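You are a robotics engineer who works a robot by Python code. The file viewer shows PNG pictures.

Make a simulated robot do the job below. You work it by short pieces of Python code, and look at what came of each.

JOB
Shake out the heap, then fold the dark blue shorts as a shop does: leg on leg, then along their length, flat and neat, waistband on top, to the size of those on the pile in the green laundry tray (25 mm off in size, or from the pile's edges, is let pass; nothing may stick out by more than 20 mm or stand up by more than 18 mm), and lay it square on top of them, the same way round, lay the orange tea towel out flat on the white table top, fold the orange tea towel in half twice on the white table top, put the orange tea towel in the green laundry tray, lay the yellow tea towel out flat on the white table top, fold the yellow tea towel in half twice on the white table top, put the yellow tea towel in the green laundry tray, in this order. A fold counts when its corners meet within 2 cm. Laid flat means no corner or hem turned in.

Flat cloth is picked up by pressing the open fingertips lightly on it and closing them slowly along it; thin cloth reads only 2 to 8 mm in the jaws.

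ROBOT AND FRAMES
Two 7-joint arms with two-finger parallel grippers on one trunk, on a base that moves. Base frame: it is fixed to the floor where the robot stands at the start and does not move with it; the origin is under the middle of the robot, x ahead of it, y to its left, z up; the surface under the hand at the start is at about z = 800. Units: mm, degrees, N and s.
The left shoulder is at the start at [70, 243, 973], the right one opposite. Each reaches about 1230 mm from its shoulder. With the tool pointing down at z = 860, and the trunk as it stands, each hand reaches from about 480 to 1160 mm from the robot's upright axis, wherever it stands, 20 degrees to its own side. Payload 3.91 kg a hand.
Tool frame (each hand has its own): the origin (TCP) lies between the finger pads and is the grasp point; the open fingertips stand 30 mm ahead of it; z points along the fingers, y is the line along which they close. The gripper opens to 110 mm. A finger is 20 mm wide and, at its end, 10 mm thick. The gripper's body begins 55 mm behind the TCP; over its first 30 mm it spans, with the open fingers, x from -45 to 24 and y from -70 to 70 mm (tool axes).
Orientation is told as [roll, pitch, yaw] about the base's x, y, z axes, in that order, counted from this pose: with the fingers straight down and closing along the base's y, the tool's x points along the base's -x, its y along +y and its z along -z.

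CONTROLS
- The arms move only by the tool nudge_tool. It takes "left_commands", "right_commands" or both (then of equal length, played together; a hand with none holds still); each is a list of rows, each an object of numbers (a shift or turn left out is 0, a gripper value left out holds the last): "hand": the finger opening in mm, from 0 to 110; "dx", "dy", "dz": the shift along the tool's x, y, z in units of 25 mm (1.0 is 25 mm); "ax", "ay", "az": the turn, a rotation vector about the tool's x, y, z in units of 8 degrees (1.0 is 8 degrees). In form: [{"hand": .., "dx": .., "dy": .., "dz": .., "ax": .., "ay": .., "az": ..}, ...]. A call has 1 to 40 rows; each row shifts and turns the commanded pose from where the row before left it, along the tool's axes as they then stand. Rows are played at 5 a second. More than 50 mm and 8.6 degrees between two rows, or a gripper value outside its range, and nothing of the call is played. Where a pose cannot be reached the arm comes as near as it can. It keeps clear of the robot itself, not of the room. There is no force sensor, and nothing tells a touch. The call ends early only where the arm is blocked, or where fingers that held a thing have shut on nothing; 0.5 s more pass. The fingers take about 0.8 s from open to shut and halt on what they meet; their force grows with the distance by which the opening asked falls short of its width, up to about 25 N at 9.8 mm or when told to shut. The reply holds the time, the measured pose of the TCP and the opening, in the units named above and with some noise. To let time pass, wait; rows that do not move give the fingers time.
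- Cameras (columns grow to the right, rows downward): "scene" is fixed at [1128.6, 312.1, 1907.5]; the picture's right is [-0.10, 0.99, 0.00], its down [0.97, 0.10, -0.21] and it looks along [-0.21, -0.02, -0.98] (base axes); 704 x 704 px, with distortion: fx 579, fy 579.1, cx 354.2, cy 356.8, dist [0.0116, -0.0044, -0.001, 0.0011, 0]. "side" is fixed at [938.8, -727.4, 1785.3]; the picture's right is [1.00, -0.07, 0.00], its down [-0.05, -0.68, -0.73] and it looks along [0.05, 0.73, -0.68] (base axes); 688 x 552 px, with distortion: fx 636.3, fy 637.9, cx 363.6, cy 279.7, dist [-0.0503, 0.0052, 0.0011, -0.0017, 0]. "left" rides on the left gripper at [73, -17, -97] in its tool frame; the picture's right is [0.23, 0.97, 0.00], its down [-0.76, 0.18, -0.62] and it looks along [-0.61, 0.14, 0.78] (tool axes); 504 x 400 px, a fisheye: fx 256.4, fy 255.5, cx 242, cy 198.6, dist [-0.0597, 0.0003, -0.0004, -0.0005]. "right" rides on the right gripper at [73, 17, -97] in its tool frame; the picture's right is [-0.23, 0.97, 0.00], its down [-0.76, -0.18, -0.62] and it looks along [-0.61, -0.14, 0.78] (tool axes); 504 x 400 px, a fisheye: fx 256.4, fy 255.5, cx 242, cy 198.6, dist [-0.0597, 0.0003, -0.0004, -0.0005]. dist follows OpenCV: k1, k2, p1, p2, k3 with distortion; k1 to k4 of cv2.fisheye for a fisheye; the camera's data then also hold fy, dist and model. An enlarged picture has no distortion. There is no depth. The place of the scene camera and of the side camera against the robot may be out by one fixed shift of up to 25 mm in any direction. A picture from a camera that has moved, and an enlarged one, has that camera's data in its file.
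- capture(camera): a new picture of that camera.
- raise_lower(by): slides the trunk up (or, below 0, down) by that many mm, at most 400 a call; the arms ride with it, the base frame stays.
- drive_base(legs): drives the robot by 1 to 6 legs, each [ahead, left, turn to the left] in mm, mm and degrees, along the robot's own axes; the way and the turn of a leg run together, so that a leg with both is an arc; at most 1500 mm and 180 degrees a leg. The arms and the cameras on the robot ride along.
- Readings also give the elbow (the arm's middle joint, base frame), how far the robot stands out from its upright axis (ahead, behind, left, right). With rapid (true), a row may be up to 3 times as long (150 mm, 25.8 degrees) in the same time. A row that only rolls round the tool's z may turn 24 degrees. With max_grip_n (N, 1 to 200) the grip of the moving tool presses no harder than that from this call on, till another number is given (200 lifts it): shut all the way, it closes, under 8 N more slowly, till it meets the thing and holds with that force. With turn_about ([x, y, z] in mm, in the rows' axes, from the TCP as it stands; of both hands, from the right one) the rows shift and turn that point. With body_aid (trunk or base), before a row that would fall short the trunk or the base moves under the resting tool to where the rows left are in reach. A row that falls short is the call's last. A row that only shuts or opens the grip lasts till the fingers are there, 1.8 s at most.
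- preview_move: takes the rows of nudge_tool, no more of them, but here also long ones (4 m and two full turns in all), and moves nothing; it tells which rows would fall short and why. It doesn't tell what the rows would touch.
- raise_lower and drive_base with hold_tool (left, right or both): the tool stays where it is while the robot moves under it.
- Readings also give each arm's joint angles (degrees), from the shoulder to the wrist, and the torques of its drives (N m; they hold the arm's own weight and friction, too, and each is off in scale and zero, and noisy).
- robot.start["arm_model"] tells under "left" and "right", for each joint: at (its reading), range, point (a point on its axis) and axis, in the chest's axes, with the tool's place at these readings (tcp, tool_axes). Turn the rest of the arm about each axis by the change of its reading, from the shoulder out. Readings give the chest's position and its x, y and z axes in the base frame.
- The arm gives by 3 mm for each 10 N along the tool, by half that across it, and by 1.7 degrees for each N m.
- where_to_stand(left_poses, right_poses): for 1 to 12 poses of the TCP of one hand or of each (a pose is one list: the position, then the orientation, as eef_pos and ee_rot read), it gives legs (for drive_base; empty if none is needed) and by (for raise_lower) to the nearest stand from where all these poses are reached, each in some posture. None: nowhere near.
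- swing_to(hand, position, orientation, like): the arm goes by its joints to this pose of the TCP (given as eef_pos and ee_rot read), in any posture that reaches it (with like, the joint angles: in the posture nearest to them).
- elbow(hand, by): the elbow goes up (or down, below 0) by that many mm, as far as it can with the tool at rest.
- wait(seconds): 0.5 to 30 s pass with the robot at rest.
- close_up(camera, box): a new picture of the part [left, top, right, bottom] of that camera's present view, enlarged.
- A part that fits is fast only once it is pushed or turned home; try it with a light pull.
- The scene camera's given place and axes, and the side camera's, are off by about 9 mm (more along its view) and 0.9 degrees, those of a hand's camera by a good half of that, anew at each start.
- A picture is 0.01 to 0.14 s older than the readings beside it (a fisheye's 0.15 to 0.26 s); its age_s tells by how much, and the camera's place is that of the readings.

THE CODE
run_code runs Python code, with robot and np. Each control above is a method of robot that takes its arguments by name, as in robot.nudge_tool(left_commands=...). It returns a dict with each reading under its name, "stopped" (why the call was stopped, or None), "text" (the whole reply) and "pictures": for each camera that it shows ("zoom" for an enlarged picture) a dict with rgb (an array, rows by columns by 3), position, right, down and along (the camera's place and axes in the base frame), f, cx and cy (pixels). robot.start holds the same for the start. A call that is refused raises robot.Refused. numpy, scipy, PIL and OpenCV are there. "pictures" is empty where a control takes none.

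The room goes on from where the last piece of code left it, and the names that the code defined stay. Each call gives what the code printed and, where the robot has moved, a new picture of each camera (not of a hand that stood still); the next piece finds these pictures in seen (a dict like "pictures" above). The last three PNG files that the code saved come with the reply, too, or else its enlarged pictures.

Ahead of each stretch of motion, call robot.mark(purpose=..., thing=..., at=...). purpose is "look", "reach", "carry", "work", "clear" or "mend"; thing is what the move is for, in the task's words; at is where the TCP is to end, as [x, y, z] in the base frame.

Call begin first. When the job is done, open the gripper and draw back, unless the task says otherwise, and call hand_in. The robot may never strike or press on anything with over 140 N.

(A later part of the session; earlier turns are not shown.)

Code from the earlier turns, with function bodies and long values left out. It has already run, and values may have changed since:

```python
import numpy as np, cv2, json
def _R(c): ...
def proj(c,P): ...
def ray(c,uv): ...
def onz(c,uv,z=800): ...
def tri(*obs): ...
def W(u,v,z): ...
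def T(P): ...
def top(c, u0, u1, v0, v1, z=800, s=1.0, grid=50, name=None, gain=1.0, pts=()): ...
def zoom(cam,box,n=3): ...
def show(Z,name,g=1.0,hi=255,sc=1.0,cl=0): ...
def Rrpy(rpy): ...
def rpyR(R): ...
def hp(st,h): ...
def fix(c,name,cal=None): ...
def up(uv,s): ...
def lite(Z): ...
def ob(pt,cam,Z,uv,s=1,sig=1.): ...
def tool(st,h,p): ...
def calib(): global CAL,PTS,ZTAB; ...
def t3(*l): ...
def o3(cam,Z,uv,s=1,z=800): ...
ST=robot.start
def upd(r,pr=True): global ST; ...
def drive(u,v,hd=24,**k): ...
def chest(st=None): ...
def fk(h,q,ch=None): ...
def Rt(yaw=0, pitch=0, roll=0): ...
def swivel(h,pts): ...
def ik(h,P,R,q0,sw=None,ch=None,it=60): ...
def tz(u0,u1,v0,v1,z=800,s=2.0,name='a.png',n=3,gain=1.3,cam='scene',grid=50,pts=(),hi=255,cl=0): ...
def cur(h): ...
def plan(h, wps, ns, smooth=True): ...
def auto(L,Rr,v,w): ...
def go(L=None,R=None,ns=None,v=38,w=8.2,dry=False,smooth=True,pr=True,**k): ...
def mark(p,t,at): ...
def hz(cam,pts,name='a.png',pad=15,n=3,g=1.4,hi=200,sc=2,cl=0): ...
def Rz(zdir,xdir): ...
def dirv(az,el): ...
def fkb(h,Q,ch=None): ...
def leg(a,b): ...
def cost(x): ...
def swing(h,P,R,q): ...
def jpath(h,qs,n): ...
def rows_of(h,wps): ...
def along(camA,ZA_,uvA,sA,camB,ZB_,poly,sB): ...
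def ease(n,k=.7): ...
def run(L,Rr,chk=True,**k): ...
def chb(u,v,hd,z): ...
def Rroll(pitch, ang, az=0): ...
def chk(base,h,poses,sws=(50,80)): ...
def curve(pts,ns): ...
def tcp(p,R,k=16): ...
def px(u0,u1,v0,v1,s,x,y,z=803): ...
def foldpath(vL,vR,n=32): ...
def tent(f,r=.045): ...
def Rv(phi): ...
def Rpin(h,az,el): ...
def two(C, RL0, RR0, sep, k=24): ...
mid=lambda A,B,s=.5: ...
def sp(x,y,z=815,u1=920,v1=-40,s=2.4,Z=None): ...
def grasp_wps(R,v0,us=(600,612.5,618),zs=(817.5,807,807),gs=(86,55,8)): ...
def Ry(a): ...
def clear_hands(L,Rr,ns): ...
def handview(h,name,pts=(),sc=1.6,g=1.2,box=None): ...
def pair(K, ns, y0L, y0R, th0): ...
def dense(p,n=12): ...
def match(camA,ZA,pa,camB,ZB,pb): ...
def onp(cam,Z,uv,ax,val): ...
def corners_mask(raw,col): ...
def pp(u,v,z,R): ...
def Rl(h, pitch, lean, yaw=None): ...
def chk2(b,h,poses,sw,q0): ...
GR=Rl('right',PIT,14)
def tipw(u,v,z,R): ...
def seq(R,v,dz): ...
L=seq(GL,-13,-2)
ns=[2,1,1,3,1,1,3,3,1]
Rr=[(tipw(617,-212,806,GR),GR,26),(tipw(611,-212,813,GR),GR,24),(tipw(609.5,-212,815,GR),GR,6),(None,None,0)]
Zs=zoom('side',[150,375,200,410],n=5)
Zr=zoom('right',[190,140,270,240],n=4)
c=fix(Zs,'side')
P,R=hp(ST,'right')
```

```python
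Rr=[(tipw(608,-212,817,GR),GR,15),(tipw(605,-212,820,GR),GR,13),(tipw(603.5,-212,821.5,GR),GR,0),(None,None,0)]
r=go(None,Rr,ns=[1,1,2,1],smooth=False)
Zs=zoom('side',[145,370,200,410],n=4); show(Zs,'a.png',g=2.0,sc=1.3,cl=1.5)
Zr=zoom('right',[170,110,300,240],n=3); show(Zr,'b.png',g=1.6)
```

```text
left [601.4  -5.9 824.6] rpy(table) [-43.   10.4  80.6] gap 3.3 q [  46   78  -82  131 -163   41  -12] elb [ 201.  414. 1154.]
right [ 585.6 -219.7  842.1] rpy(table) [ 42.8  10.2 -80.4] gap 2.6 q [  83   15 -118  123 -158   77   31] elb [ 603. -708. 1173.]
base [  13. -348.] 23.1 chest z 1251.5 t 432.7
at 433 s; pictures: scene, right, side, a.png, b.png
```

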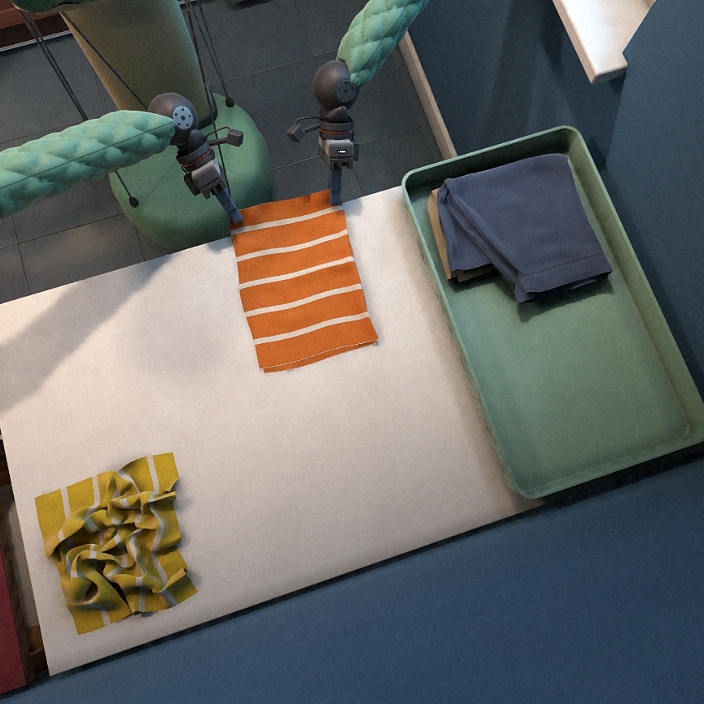

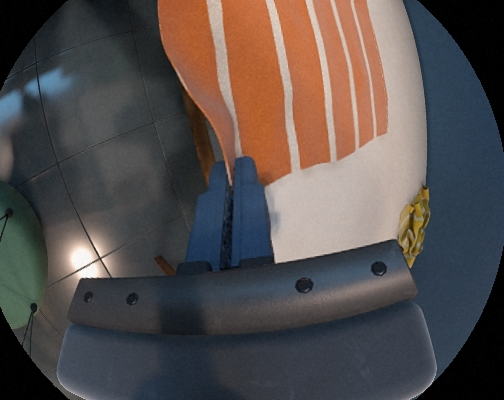

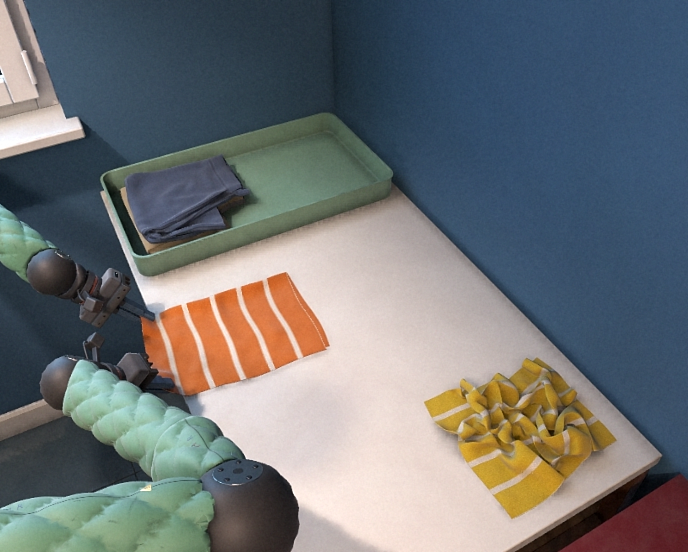

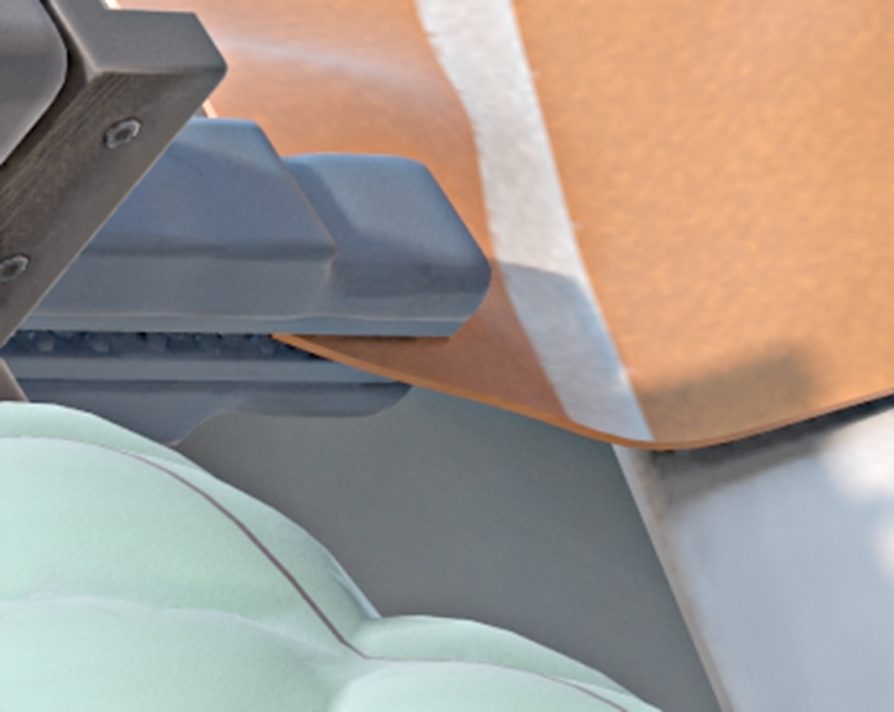

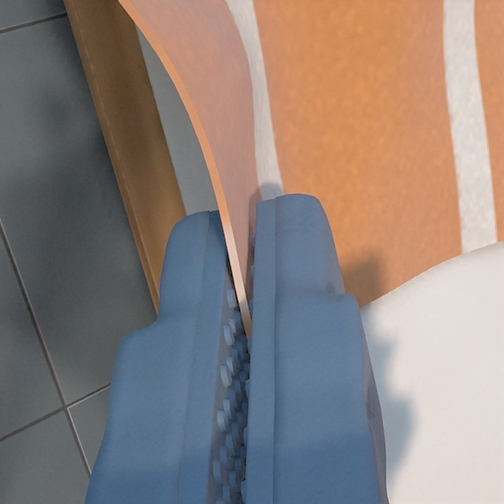

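```python
mark('work','orange tea towel',(912,-28,838))
# u, z, pitch, v centre shift fraction
KL=[(619.1,802.5,42,-13),(636,858,30,-15),(690,912,6,-20),(750,932,-14,-25),(815,892,-27,-31),(868,843,-32,-34.5)]
KR=[(603.5,821.5,42,-212),(631,864,30,-214.5),(688,916,6,-220),(750,936,-14,-225),(816,894,-27,-231),(868,843,-32,-234.5)]
nn=[4,4,4,4,5]
def fp(h,K,nn):
    return [(tipw(u,v,z,Rl(h,p,14)),Rl(h,p,14),None) for u,z,p,v in curve(K,nn)]
L=fp('left',KL,nn); Rr=fp('right',KR,nn)
print(clear_hands(L,Rr,[1]*len(L)))
r=run(L,Rr)
Z=tz(690,1000,-300,40,z=803,s=2.4,name='b.png',grid=20)
Zs=zoom('side',[215,270,365,390]); show(Zs,'c.png',g=1.4)
```

```text
[57 56 56 56 56 56 56 56 56 56 56 56 56 56 56 56 56 56 56 56 56]
left max row 24.0 6.7
right max row 24.1 6.7
left [884.8 -27.8 867.4] rpy(table) [32.5 11.8 97.6] gap 3.3 q [ 72  39 -82  65 -74 102 -59] elb [ 512.  202. 1122.]
right [ 884.9 -243.1  867.1] rpy(table) [-32.8  11.9 -97.6] gap 2.6 q [ 80   6 -98  53 -60  88 -43] elb [ 611. -622. 1151.]
base [  13. -348.] 23.1 chest z 1250.9 t 437.5
at 438 s; pictures: scene, right, left, side, b.png, c.png
```

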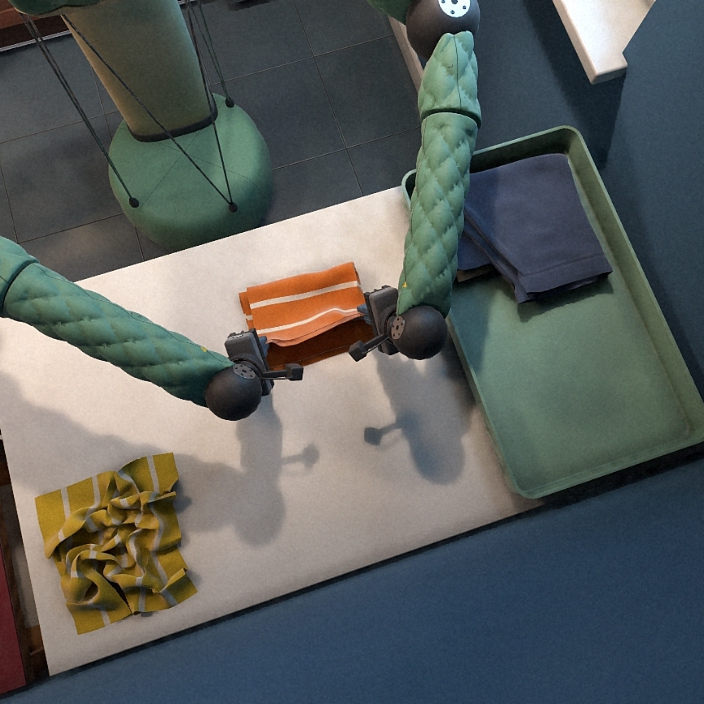

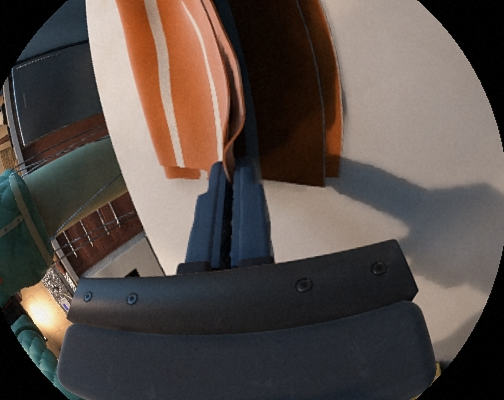

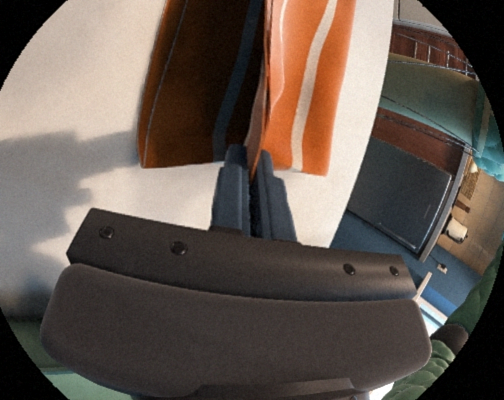

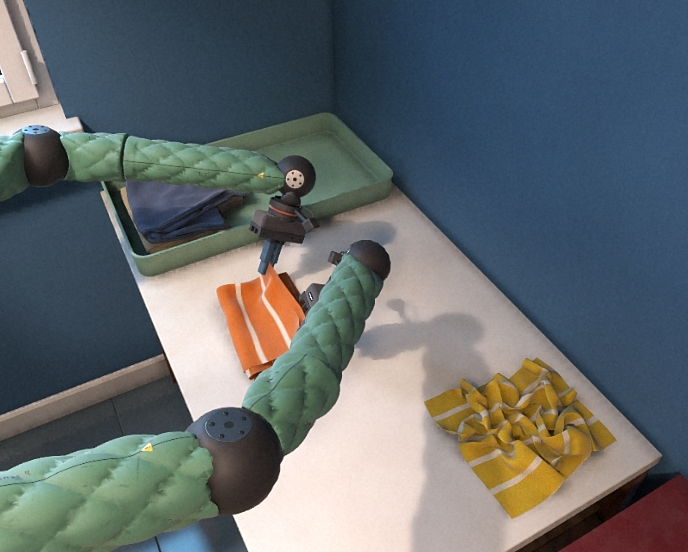

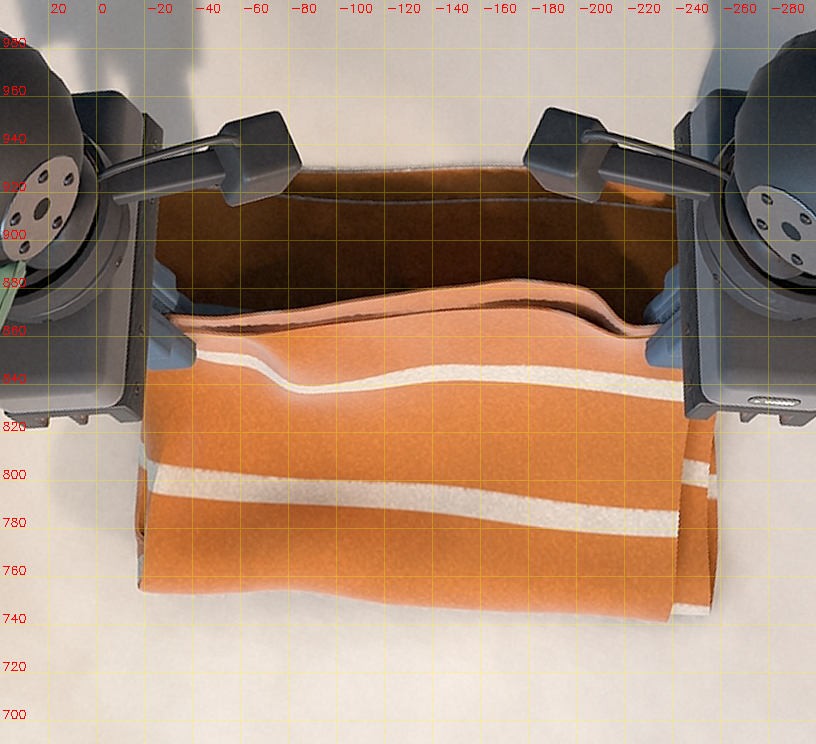

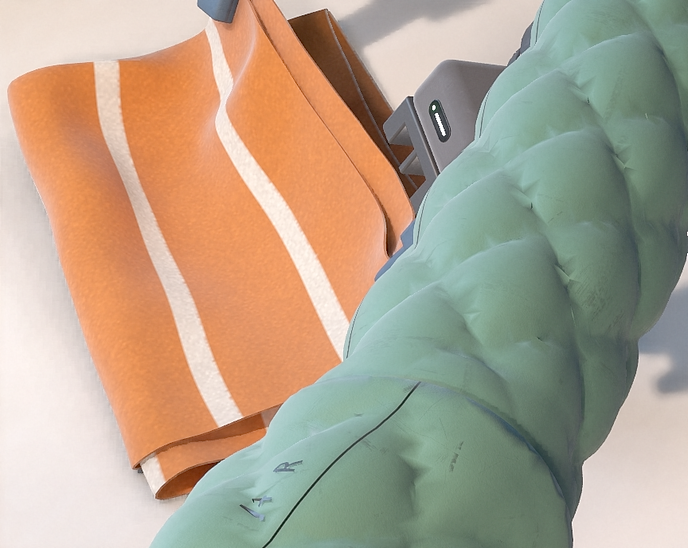

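```python
cl=fix(robot.capture(camera='left')['pictures']['left'],'left'); cr=fix(robot.capture(camera='right')['pictures']['right'],'right')
top(cl,860,970,-70,40,z=808,s=5,grid=10,name='a.png',gain=2); top(cr,860,970,-290,-180,z=802,s=5,grid=10,name='b.png',gain=2)
Zr=zoom('right',[180,110,290,220]); show(Zr,'c.png',g=1.8)
```

```text
at 438 s; pictures: a.png, b.png, c.png
```

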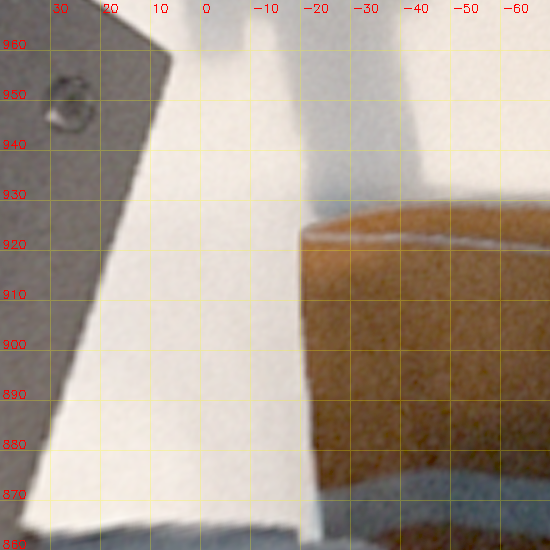

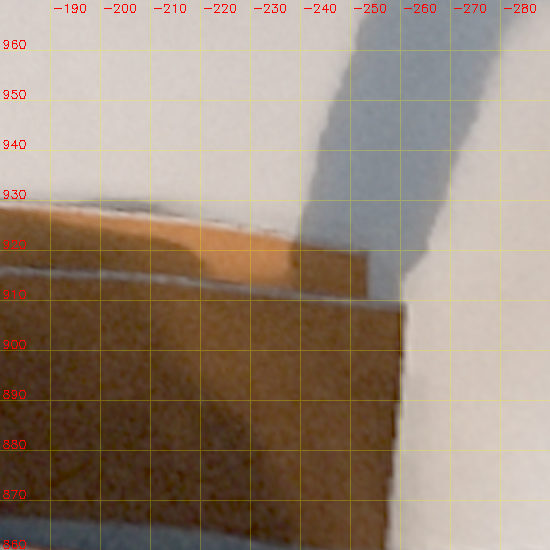

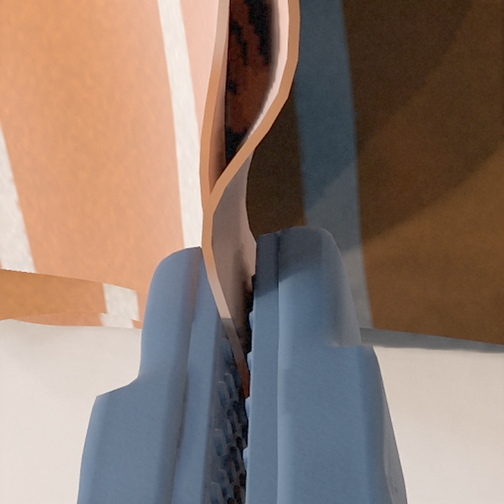

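```python
EL=Rl('left',-36,14); ER=Rl('right',-36,14)
L=[(tipw(886,-36,826,EL),EL,None),(tipw(895,-36.5,816,EL),EL,None)]
Rr=[(tipw(886,-237,824,ER),ER,None),(tipw(894,-238,814,ER),ER,None)]
r=go(L,Rr,ns=[2,2],pr=False)
mark('clear','orange tea towel',(960,-28,885))
L=[(tipw(901,-36.5,821,EL),EL,20),(tipw(922,-35,833,EL),EL,22),(tipw(945,-33,865,EL),EL,26)]
Rr=[(tipw(900,-238,819,ER),ER,20),(tipw(920,-239,831,ER),ER,22),(tipw(936,-240,865,ER),ER,26)]
go(L,Rr,ns=[3,3,3],dry=True)
```

```text
rows [3, 3, 3] max step 15.4
right hand would fall short: row 8 (row 8: the arm is stretched; short by 13.0 mm and 0.0 degrees; the last pose is in reach with the trunk moved by -50.0 mm; with body_aid the robot looks for a place from which the rows are in reach)
at 439 s; pictures: scene, right, left, side
```

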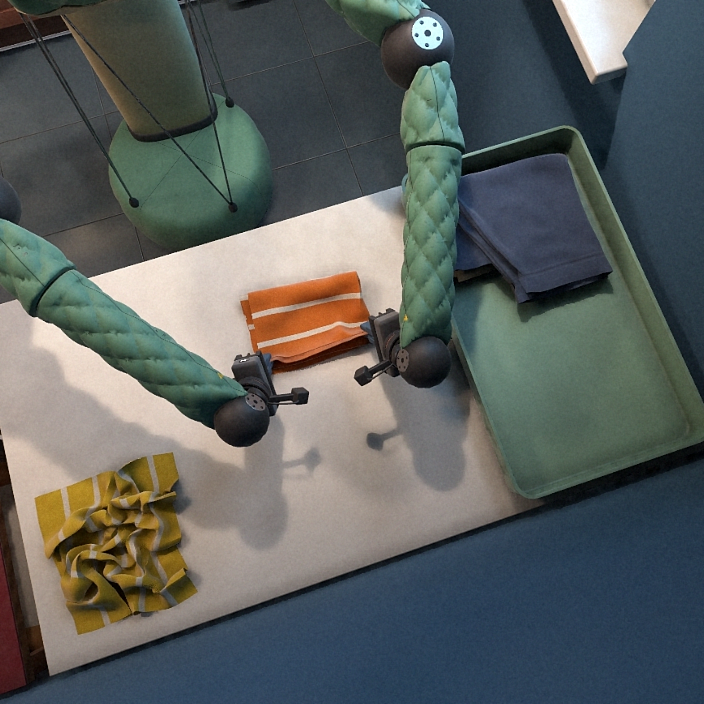

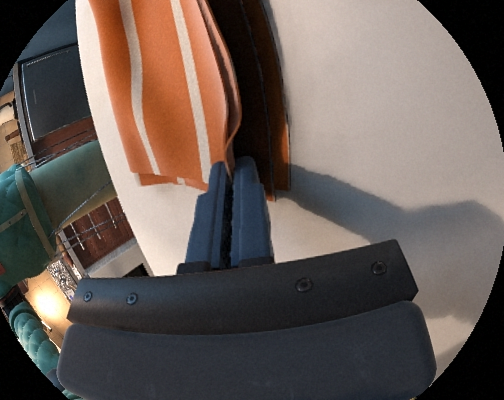

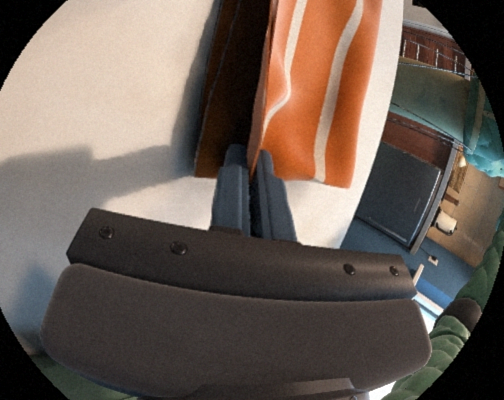

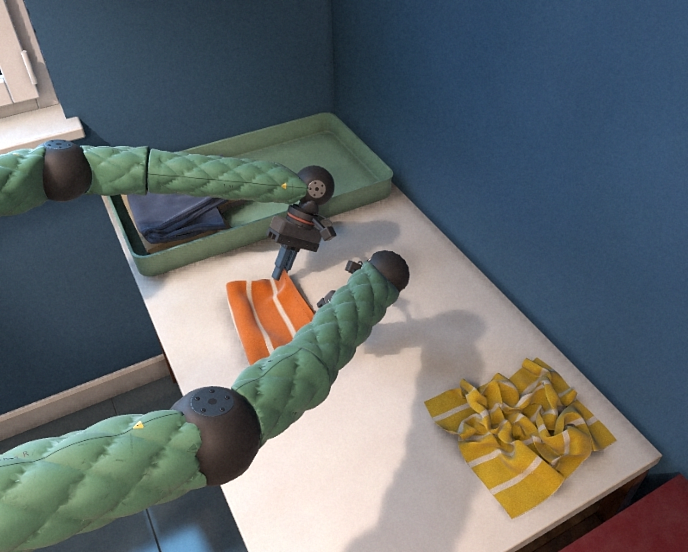

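```python
upd(ST)
cl=fix(robot.capture(camera='left')['pictures']['left'],'left'); cr=fix(robot.capture(camera='right')['pictures']['right'],'right')
top(cl,860,970,-70,40,z=808,s=4,grid=10,name='a.png',gain=2); top(cr,860,970,-290,-180,z=802,s=4,grid=10,name='b.png',gain=2)
def w(h,u,v,z,p,g): R=Rl(h,p,14); return (tipw(u,v,z,R),R,g)
L=[w('left',901,-36.5,821,-35,20),w('left',922,-35,831,-30,22),w('left',936,-33,868,-18,26)]
Rr=[w('right',900,-238,819,-35,20),w('right',920,-239,829,-30,22),w('right',934,-240,868,-18,26)]
go(L,Rr,ns=[3,3,3],dry=True)
```

```text
left [914.2 -29.7 837.8] rpy(table) [36.9 11.3 98.5] gap 3.3 q [ 72  33 -83  53 -74 106 -64] elb [ 541.  151. 1109.]
right [ 913.2 -246.7  836.3] rpy(table) [-36.8  11.6 -98.5] gap 2.6 q [ 77   0 -98  38 -59  94 -51] elb [ 607. -565. 1127.]
base [  13. -348.] 23.1 chest z 1250.9 t 438.9
rows [3, 3, 3] max step 17.9
every row is in reach
at 439 s; pictures: scene, side, a.png, b.png
```

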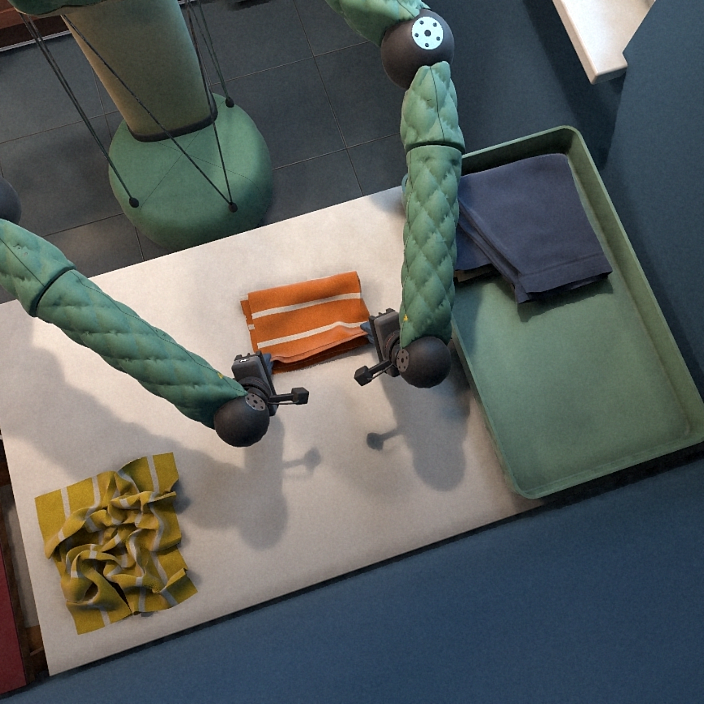

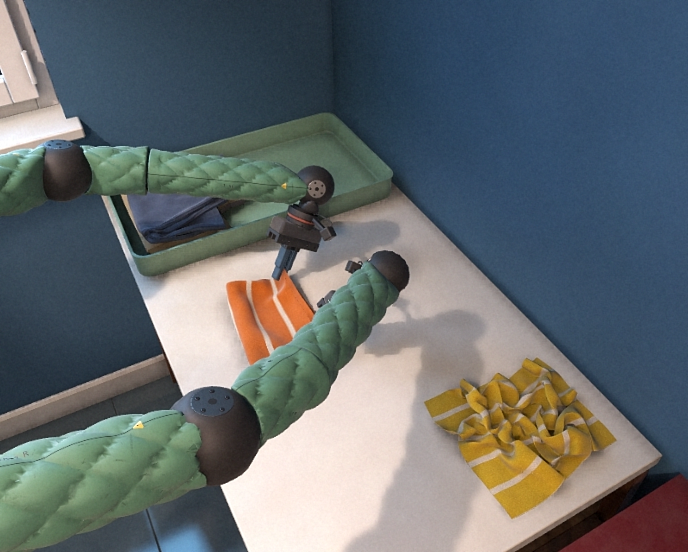

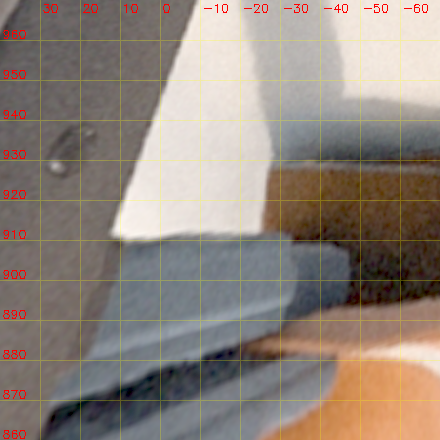

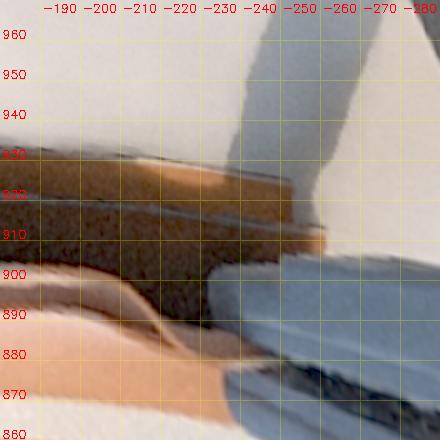

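```python
L=[w('left',903,-36.5,821,-35,20),w('left',924,-35,831,-30,22),w('left',936,-33,868,-18,26)]
Rr=[w('right',902,-238,819,-35,20),w('right',922,-239,829,-30,22),w('right',934,-240,868,-18,26)]
r=go(L,Rr,ns=[3,3,3])
Z=tz(710,1000,-300,20,z=805,s=2.4,name='b.png',grid=20)
Zr=zoom('right',[130,60,330,220]); show(Zr,'a.png',g=1.8,sc=1.3)
Zl=zoom('left',[170,50,370,210]); show(Zl,'c.png',g=1.6,sc=1.3)
```

```text
left [946.8 -25.9 894.7] rpy(table) [18.4 13.5 94.3] gap 25.2 q [ 75  38 -81  62 -80  94 -64] elb [ 525.  191. 1142.]
right [ 945.4 -248.4  894.7] rpy(table) [-18.6  13.3 -94.4] gap 25.9 q [ 83   6 -99  51 -66  81 -47] elb [ 616. -615. 1183.]
base [  13. -348.] 23.1 chest z 1250.9 t 441.2
at 441 s; pictures: scene, right, left, side, b.png, a.png, c.png
```

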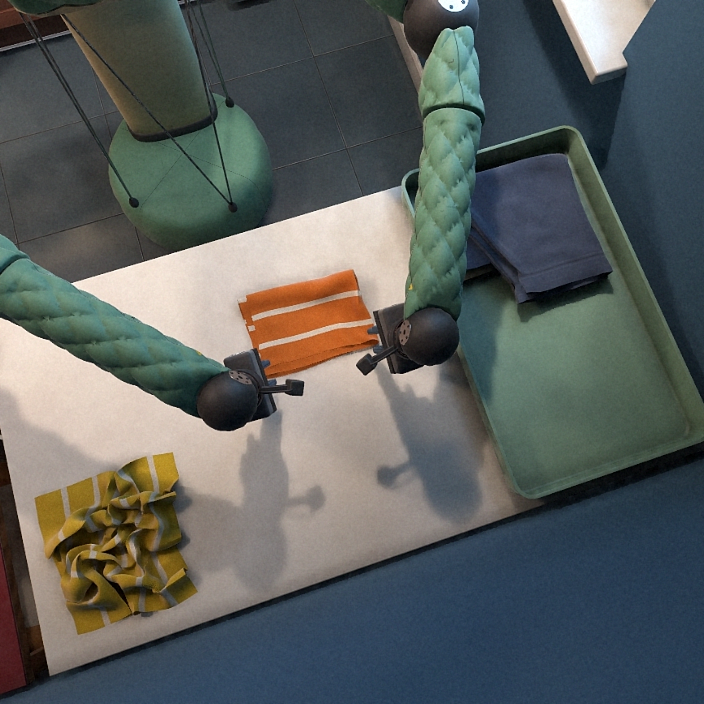

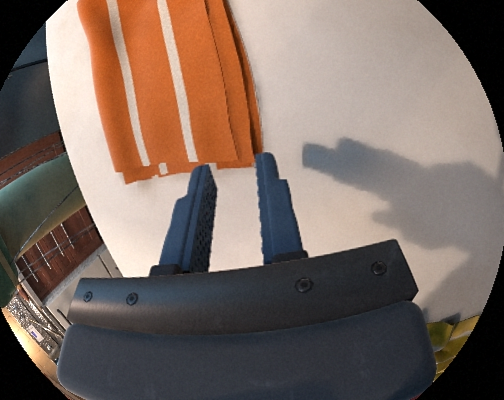

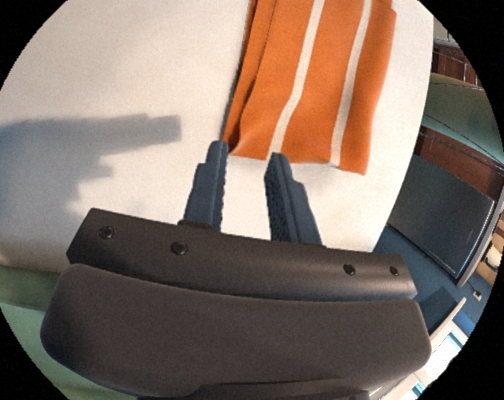

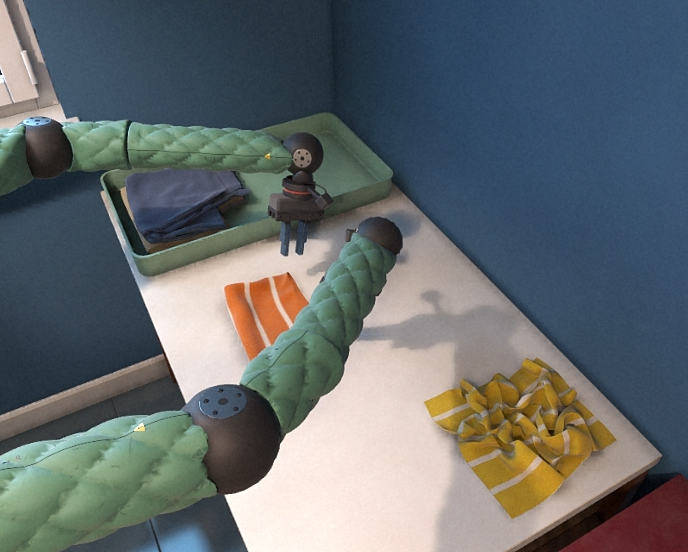

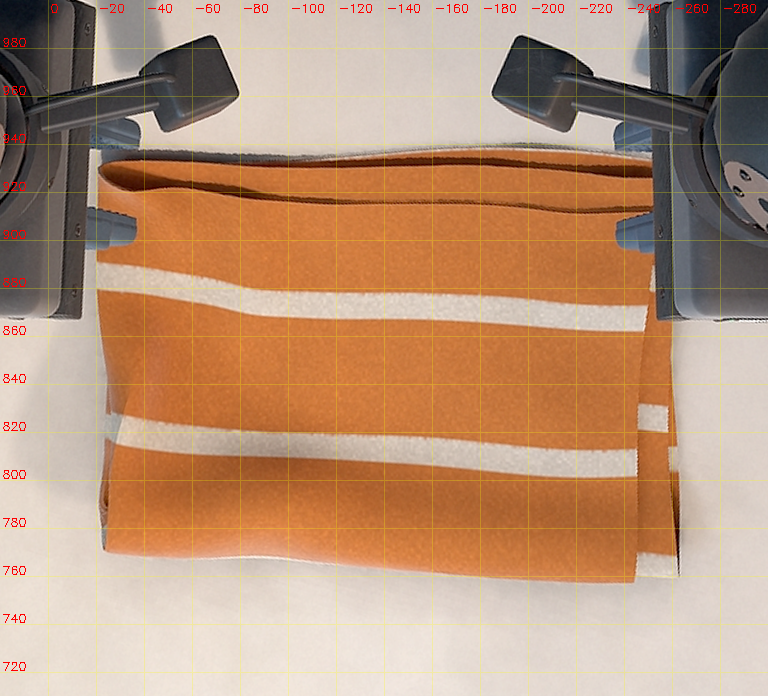

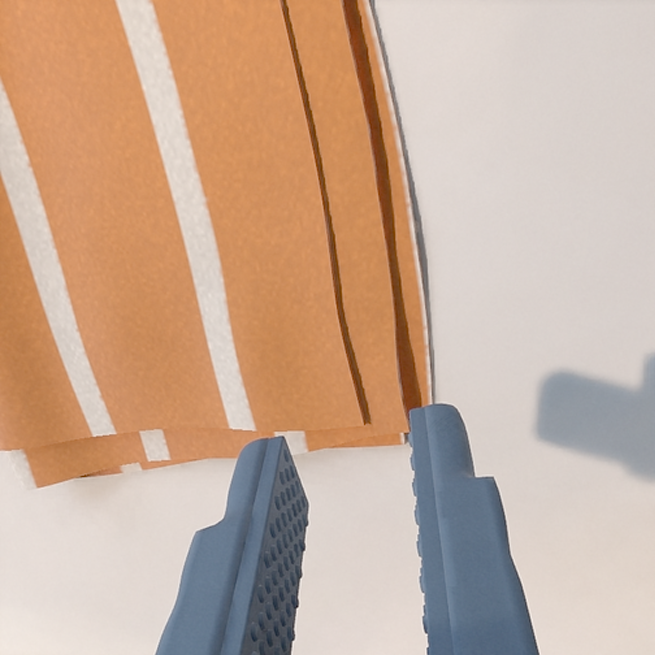

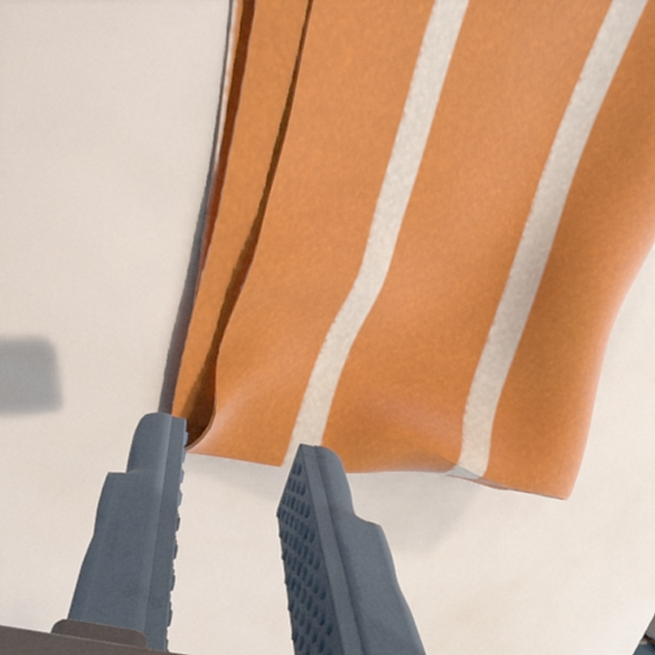

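```python
Zr=fix(robot.capture(camera='right')['pictures']['right'],'right')
top(Zr,860,980,-310,-170,z=805,s=6,grid=10,name='a.png')
Zl=fix(robot.capture(camera='left')['pictures']['left'],'left')
top(Zl,860,980,-100,30,z=805,s=6,grid=10,name='b.png')
tz(600,1330,-760,540,z=803,s=1,name='c.png')
```

```text
at 441 s; pictures: a.png, b.png, c.png
```

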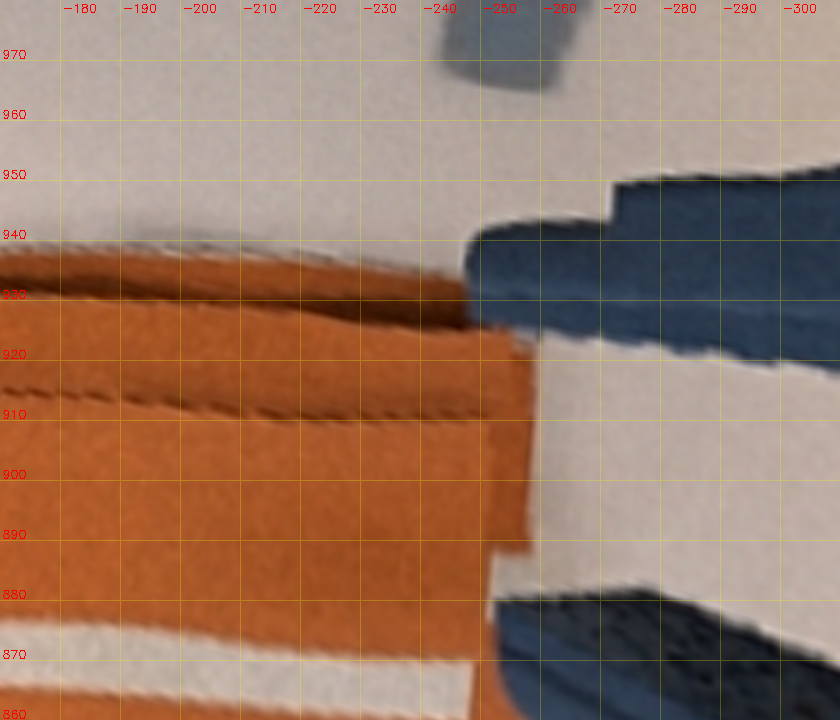

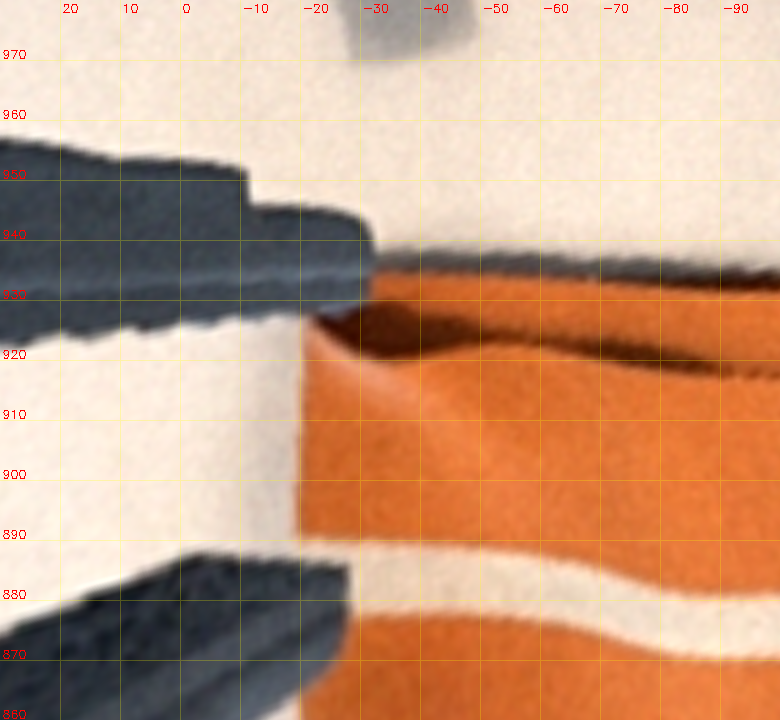

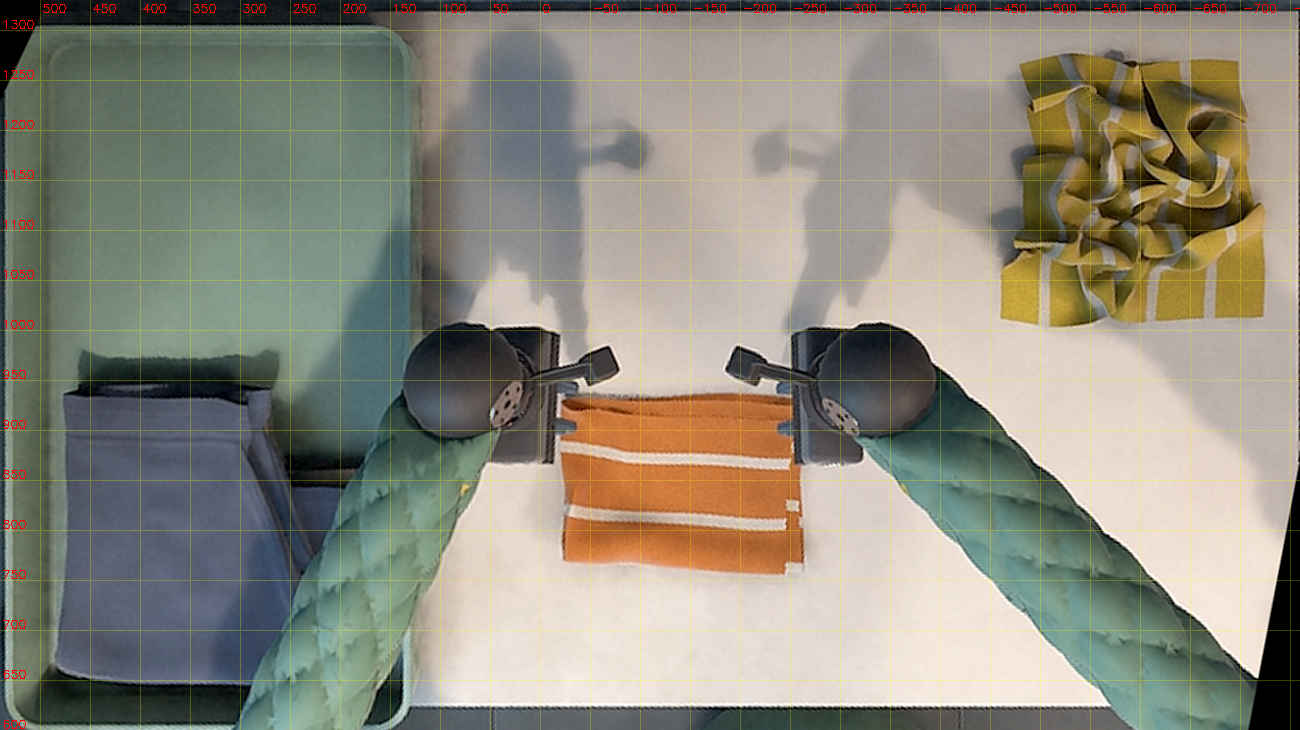

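```python
Zr=zoom('right',[130,60,330,220]); show(Zr,'a.png',1.2,255,1.3)
S0=fix(robot.capture(camera='side')['pictures']['side'],'side')
print(proj(S0,W(925,-255,803)))
p=proj(S0,W(900,-245,803)); p=np.ravel(p)
Zs=zoom('side',[int(p[0]-50),int(p[1]-40),int(p[0]+50),int(p[1]+40)]); show(Zs,'b.png',1.2,255,1.3)
print(Zr['rgb'].shape,Zs['rgb'].shape)
```

```text
[332.95744704 344.36834192]
(504, 504, 3) (548, 688, 3)
at 441 s; pictures: a.png, b.png
```

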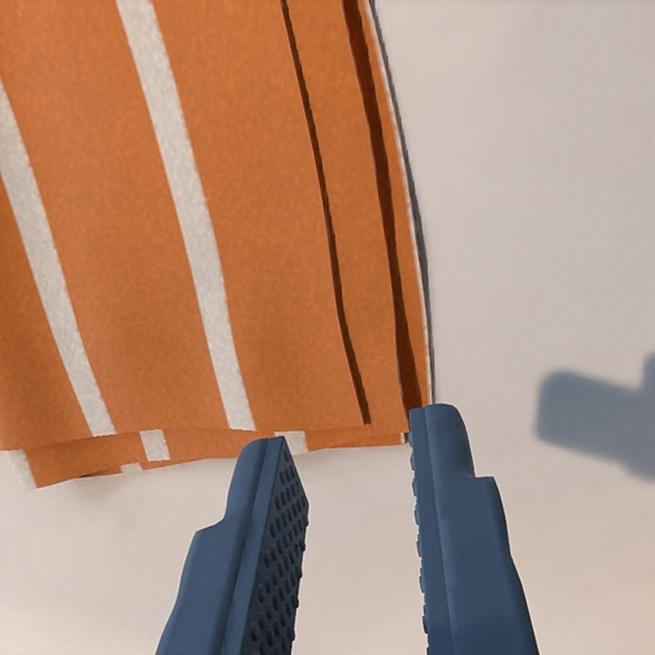

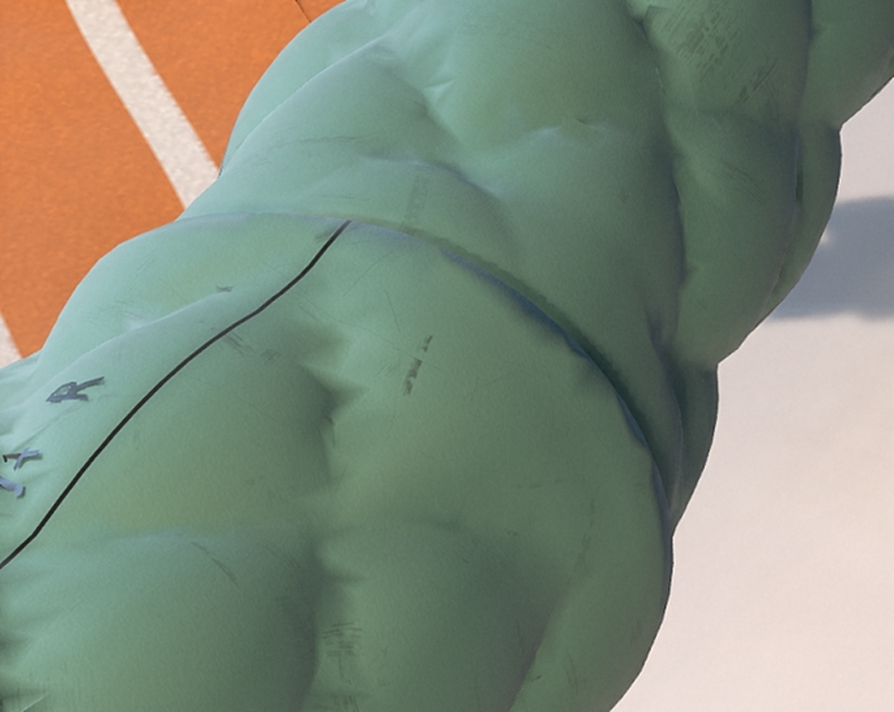

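```python
Z1=zoom('right',[205,155,275,215]); show(Z1,'a.png',1.3,255,1.8)
Z2=zoom('right',[115,165,215,225]); show(Z2,'b.png',1.3,255,1.8)
tz(740,960,-290,-190,z=804,s=5,name='c.png',grid=10)
print(T(Zr['position']))
```

```text
[ 996.27857954 -201.00040285  996.6       ]
at 441 s; pictures: a.png, b.png, c.png
```

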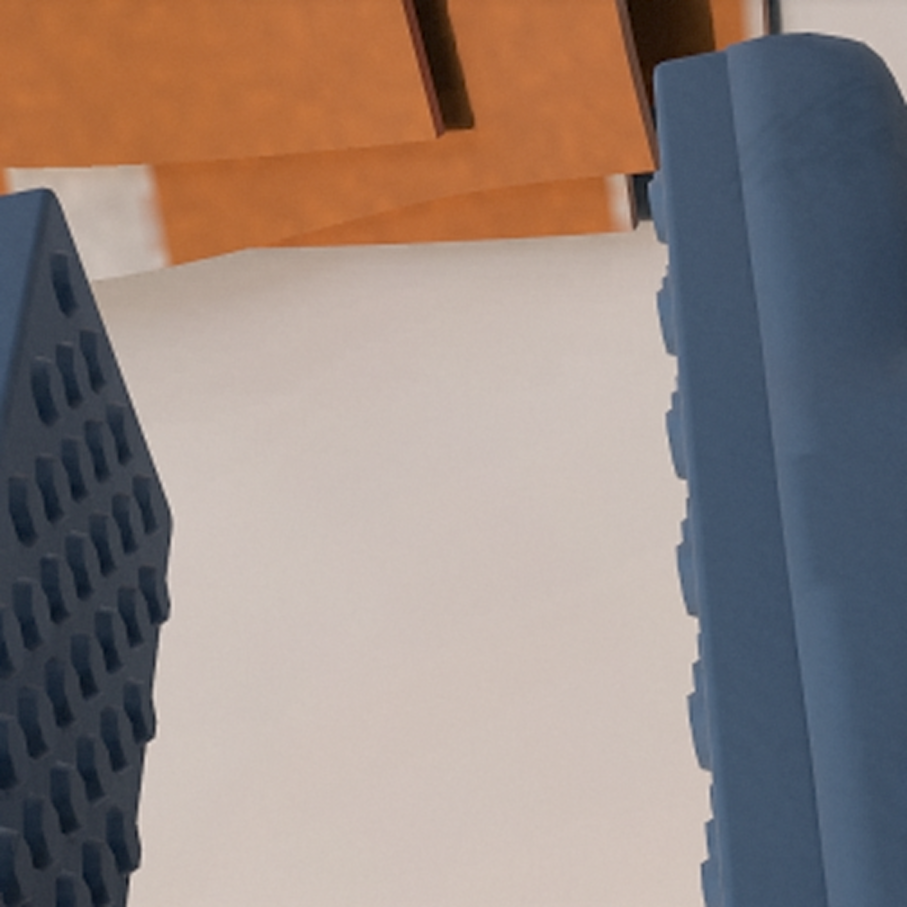

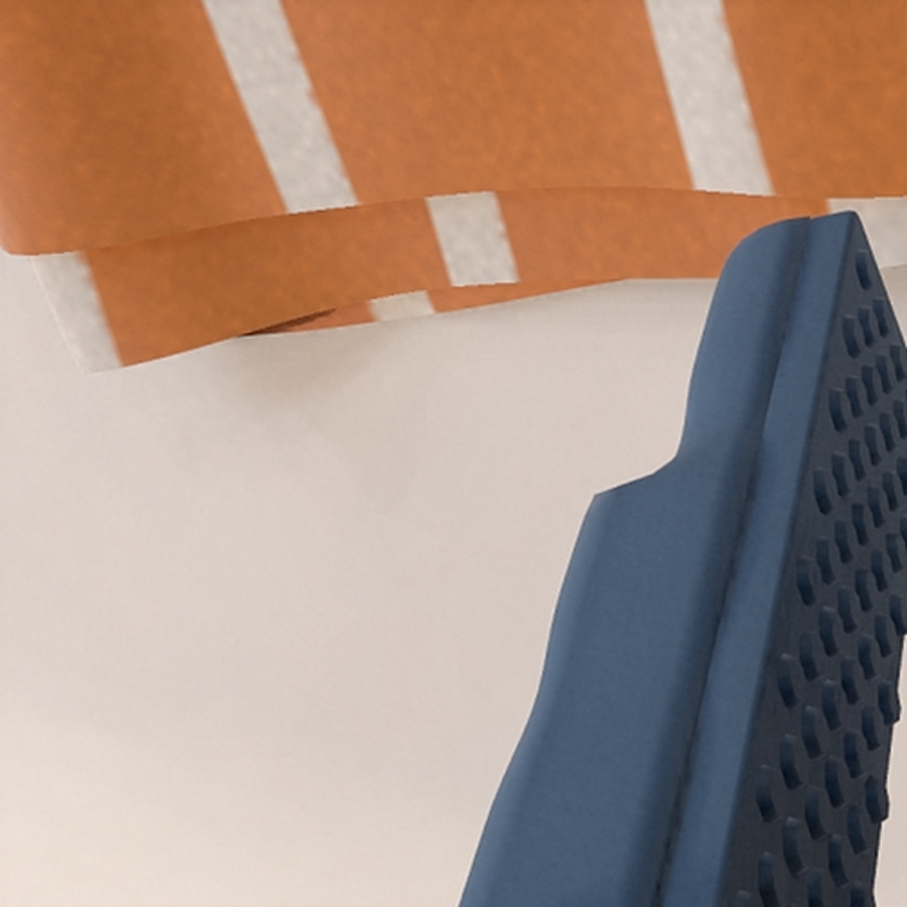

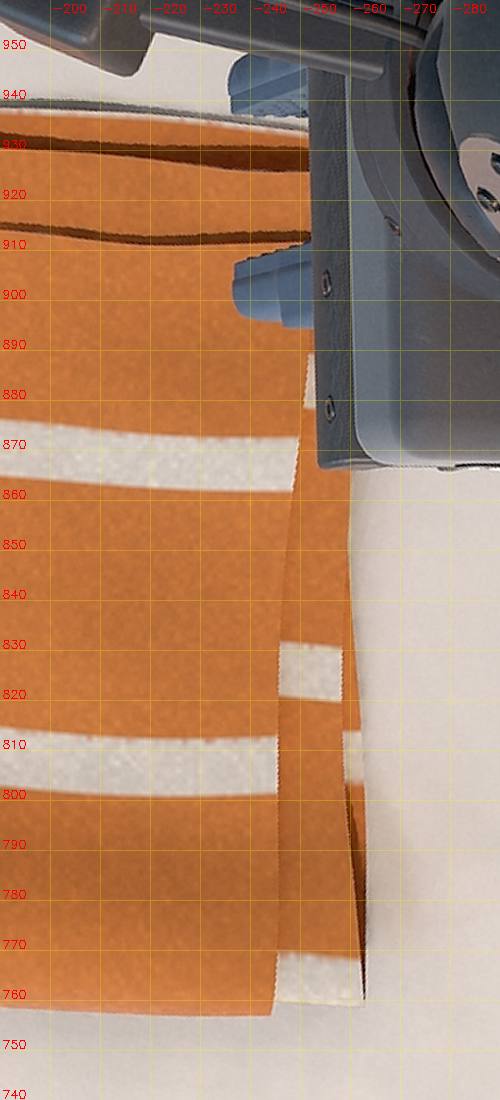

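```python
print(w('left',900,-200,850,0,10)); print(cur('left'))
```

```text
(array([ 900.        , -192.74234313,  879.10887179]), array([[ 0.39465483, -0.91354546,  0.0983985 ],
       [-0.88640925, -0.40673664, -0.22100665],
       [ 0.2419219 ,  0.        , -0.97029573]]), 10)
(array([873.76636828, 360.84734873, 895.6841822 ]), array([[ 0.46294964, -0.86883336, -0.17551702],
       [-0.85600244, -0.38682953, -0.3429617 ],
       [ 0.2300814 ,  0.30901699, -0.92280607]]), np.float64(26.0))
at 441 s; pictures: none, as the robot has not moved
```

```python
def wl(h,u,v,z,p,lean,g):
    R=Rl(h,p,lean); return (tipw(u,v,z,R),R,g)
for pR,lR,pL,lL in [(0,0,-25,20),(10,0,-20,14),(15,0,-15,14),(20,0,-10,14),(20,0,-20,14),(25,0,0,14),(30,0,0,0),(0,0,-30,25),(0,0,0,40)]:
    L=[wl('left',935,-90,850,-18,14,10),wl('left',893,-228,825,pL,lL,0),wl('left',893,-228,808,pL,lL,0)]
    Rr=[wl('right',830,-262,850,pR/2,lR,10),wl('right',805,-260,820,pR,lR,0),wl('right',805,-260,805,pR,lR,0)]
    print(pR,lR,pL,lL,clear_hands(L,Rr,[4,4,2]))
print([k for k in ST.keys()])
```

```text
0 0 -25 20 [64 76 91 89 68 38 19 17 17 17]
10 0 -20 14 [66 80 99 96 76 48 32 25 25 25]
15 0 -15 14 [ 67  82 103  99  80  52  36  25  25  25]
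20 0 -10 14 [ 67  85 107 103  84  55  39  25  25  25]
20 0 -20 14 [ 67  85 107 103  87  63  51  38  38  38]
25 0 0 14 [ 68  87 110 106  86  56  36  21  21  21]
30 0 0 0 [ 69  90 112 110  88  58  29  10  10  10]
0 0 -30 25 [64 76 91 89 70 43 26 24 25 25]
0 0 0 40 [64 75 91 89 69 36 11  7  7  8]
['stopped', 'text', 'time', 'left_eef_pos', 'left_ee_rot', 'left_finger_gap', 'left_joint angles', 'left_joint torques', 'left_elbow', 'right_eef_pos', 'right_ee_rot', 'right_finger_gap', 'right_joint angles', 'right_joint torques', 'right_elbow', "left joints allow a turn about the tool's z of", "right joints allow a turn about the tool's z of", 'trunk travel left (down, up)', 'robot x, y, heading', 'stands out', 'chest position', 'chest axes', 'pictures']
at 441 s; pictures: none, as the robot has not moved
```

```python
for pR,lR,pL,lL in [(15,0,-25,0),(20,0,-20,0),(20,0,-25,0),(15,0,-25,5),(20,0,-20,5),(15,0,-30,0)]:
    L=[wl('left',935,-90,850,-18,10,10),wl('left',886,-230,825,pL,lL,0),wl('left',886,-230,808,pL,lL,0)]
    Rr=[wl('right',835,-262,850,pR/2,lR,10),wl('right',815,-260,820,pR,lR,0),wl('right',815,-260,805,pR,lR,0)]
    print(pR,lR,pL,lL,clear_hands(L,Rr,[4,4,2]))
pR,lR,pL,lL=20,0,-25,0
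L=[wl('left',935,-90,850,-20,10,10),wl('left',886,-230,822,pL,lL,0)]
Rr=[wl('right',850,-262,850,pR/2,4,10),wl('right',815,-260,816,pR,lR,0)]
go(L,Rr,ns=[5,5],dry=True)
```

```text
15 0 -25 0 [64 77 96 91 70 44 24 10 10 10]
20 0 -20 0 [ 65  79 100  94  74  48  25  10  10  10]
20 0 -25 0 [ 65  79 100  94  76  52  30  17  17  17]
15 0 -25 5 [64 77 96 91 71 45 29 15 15 15]
20 0 -20 5 [ 64  79 100  94  75  49  30  15  15  15]
15 0 -30 0 [64 77 96 91 71 48 29 17 17 17]
rows [5, 5] max step 39.6
every row is in reach
at 441 s; pictures: scene, side
```

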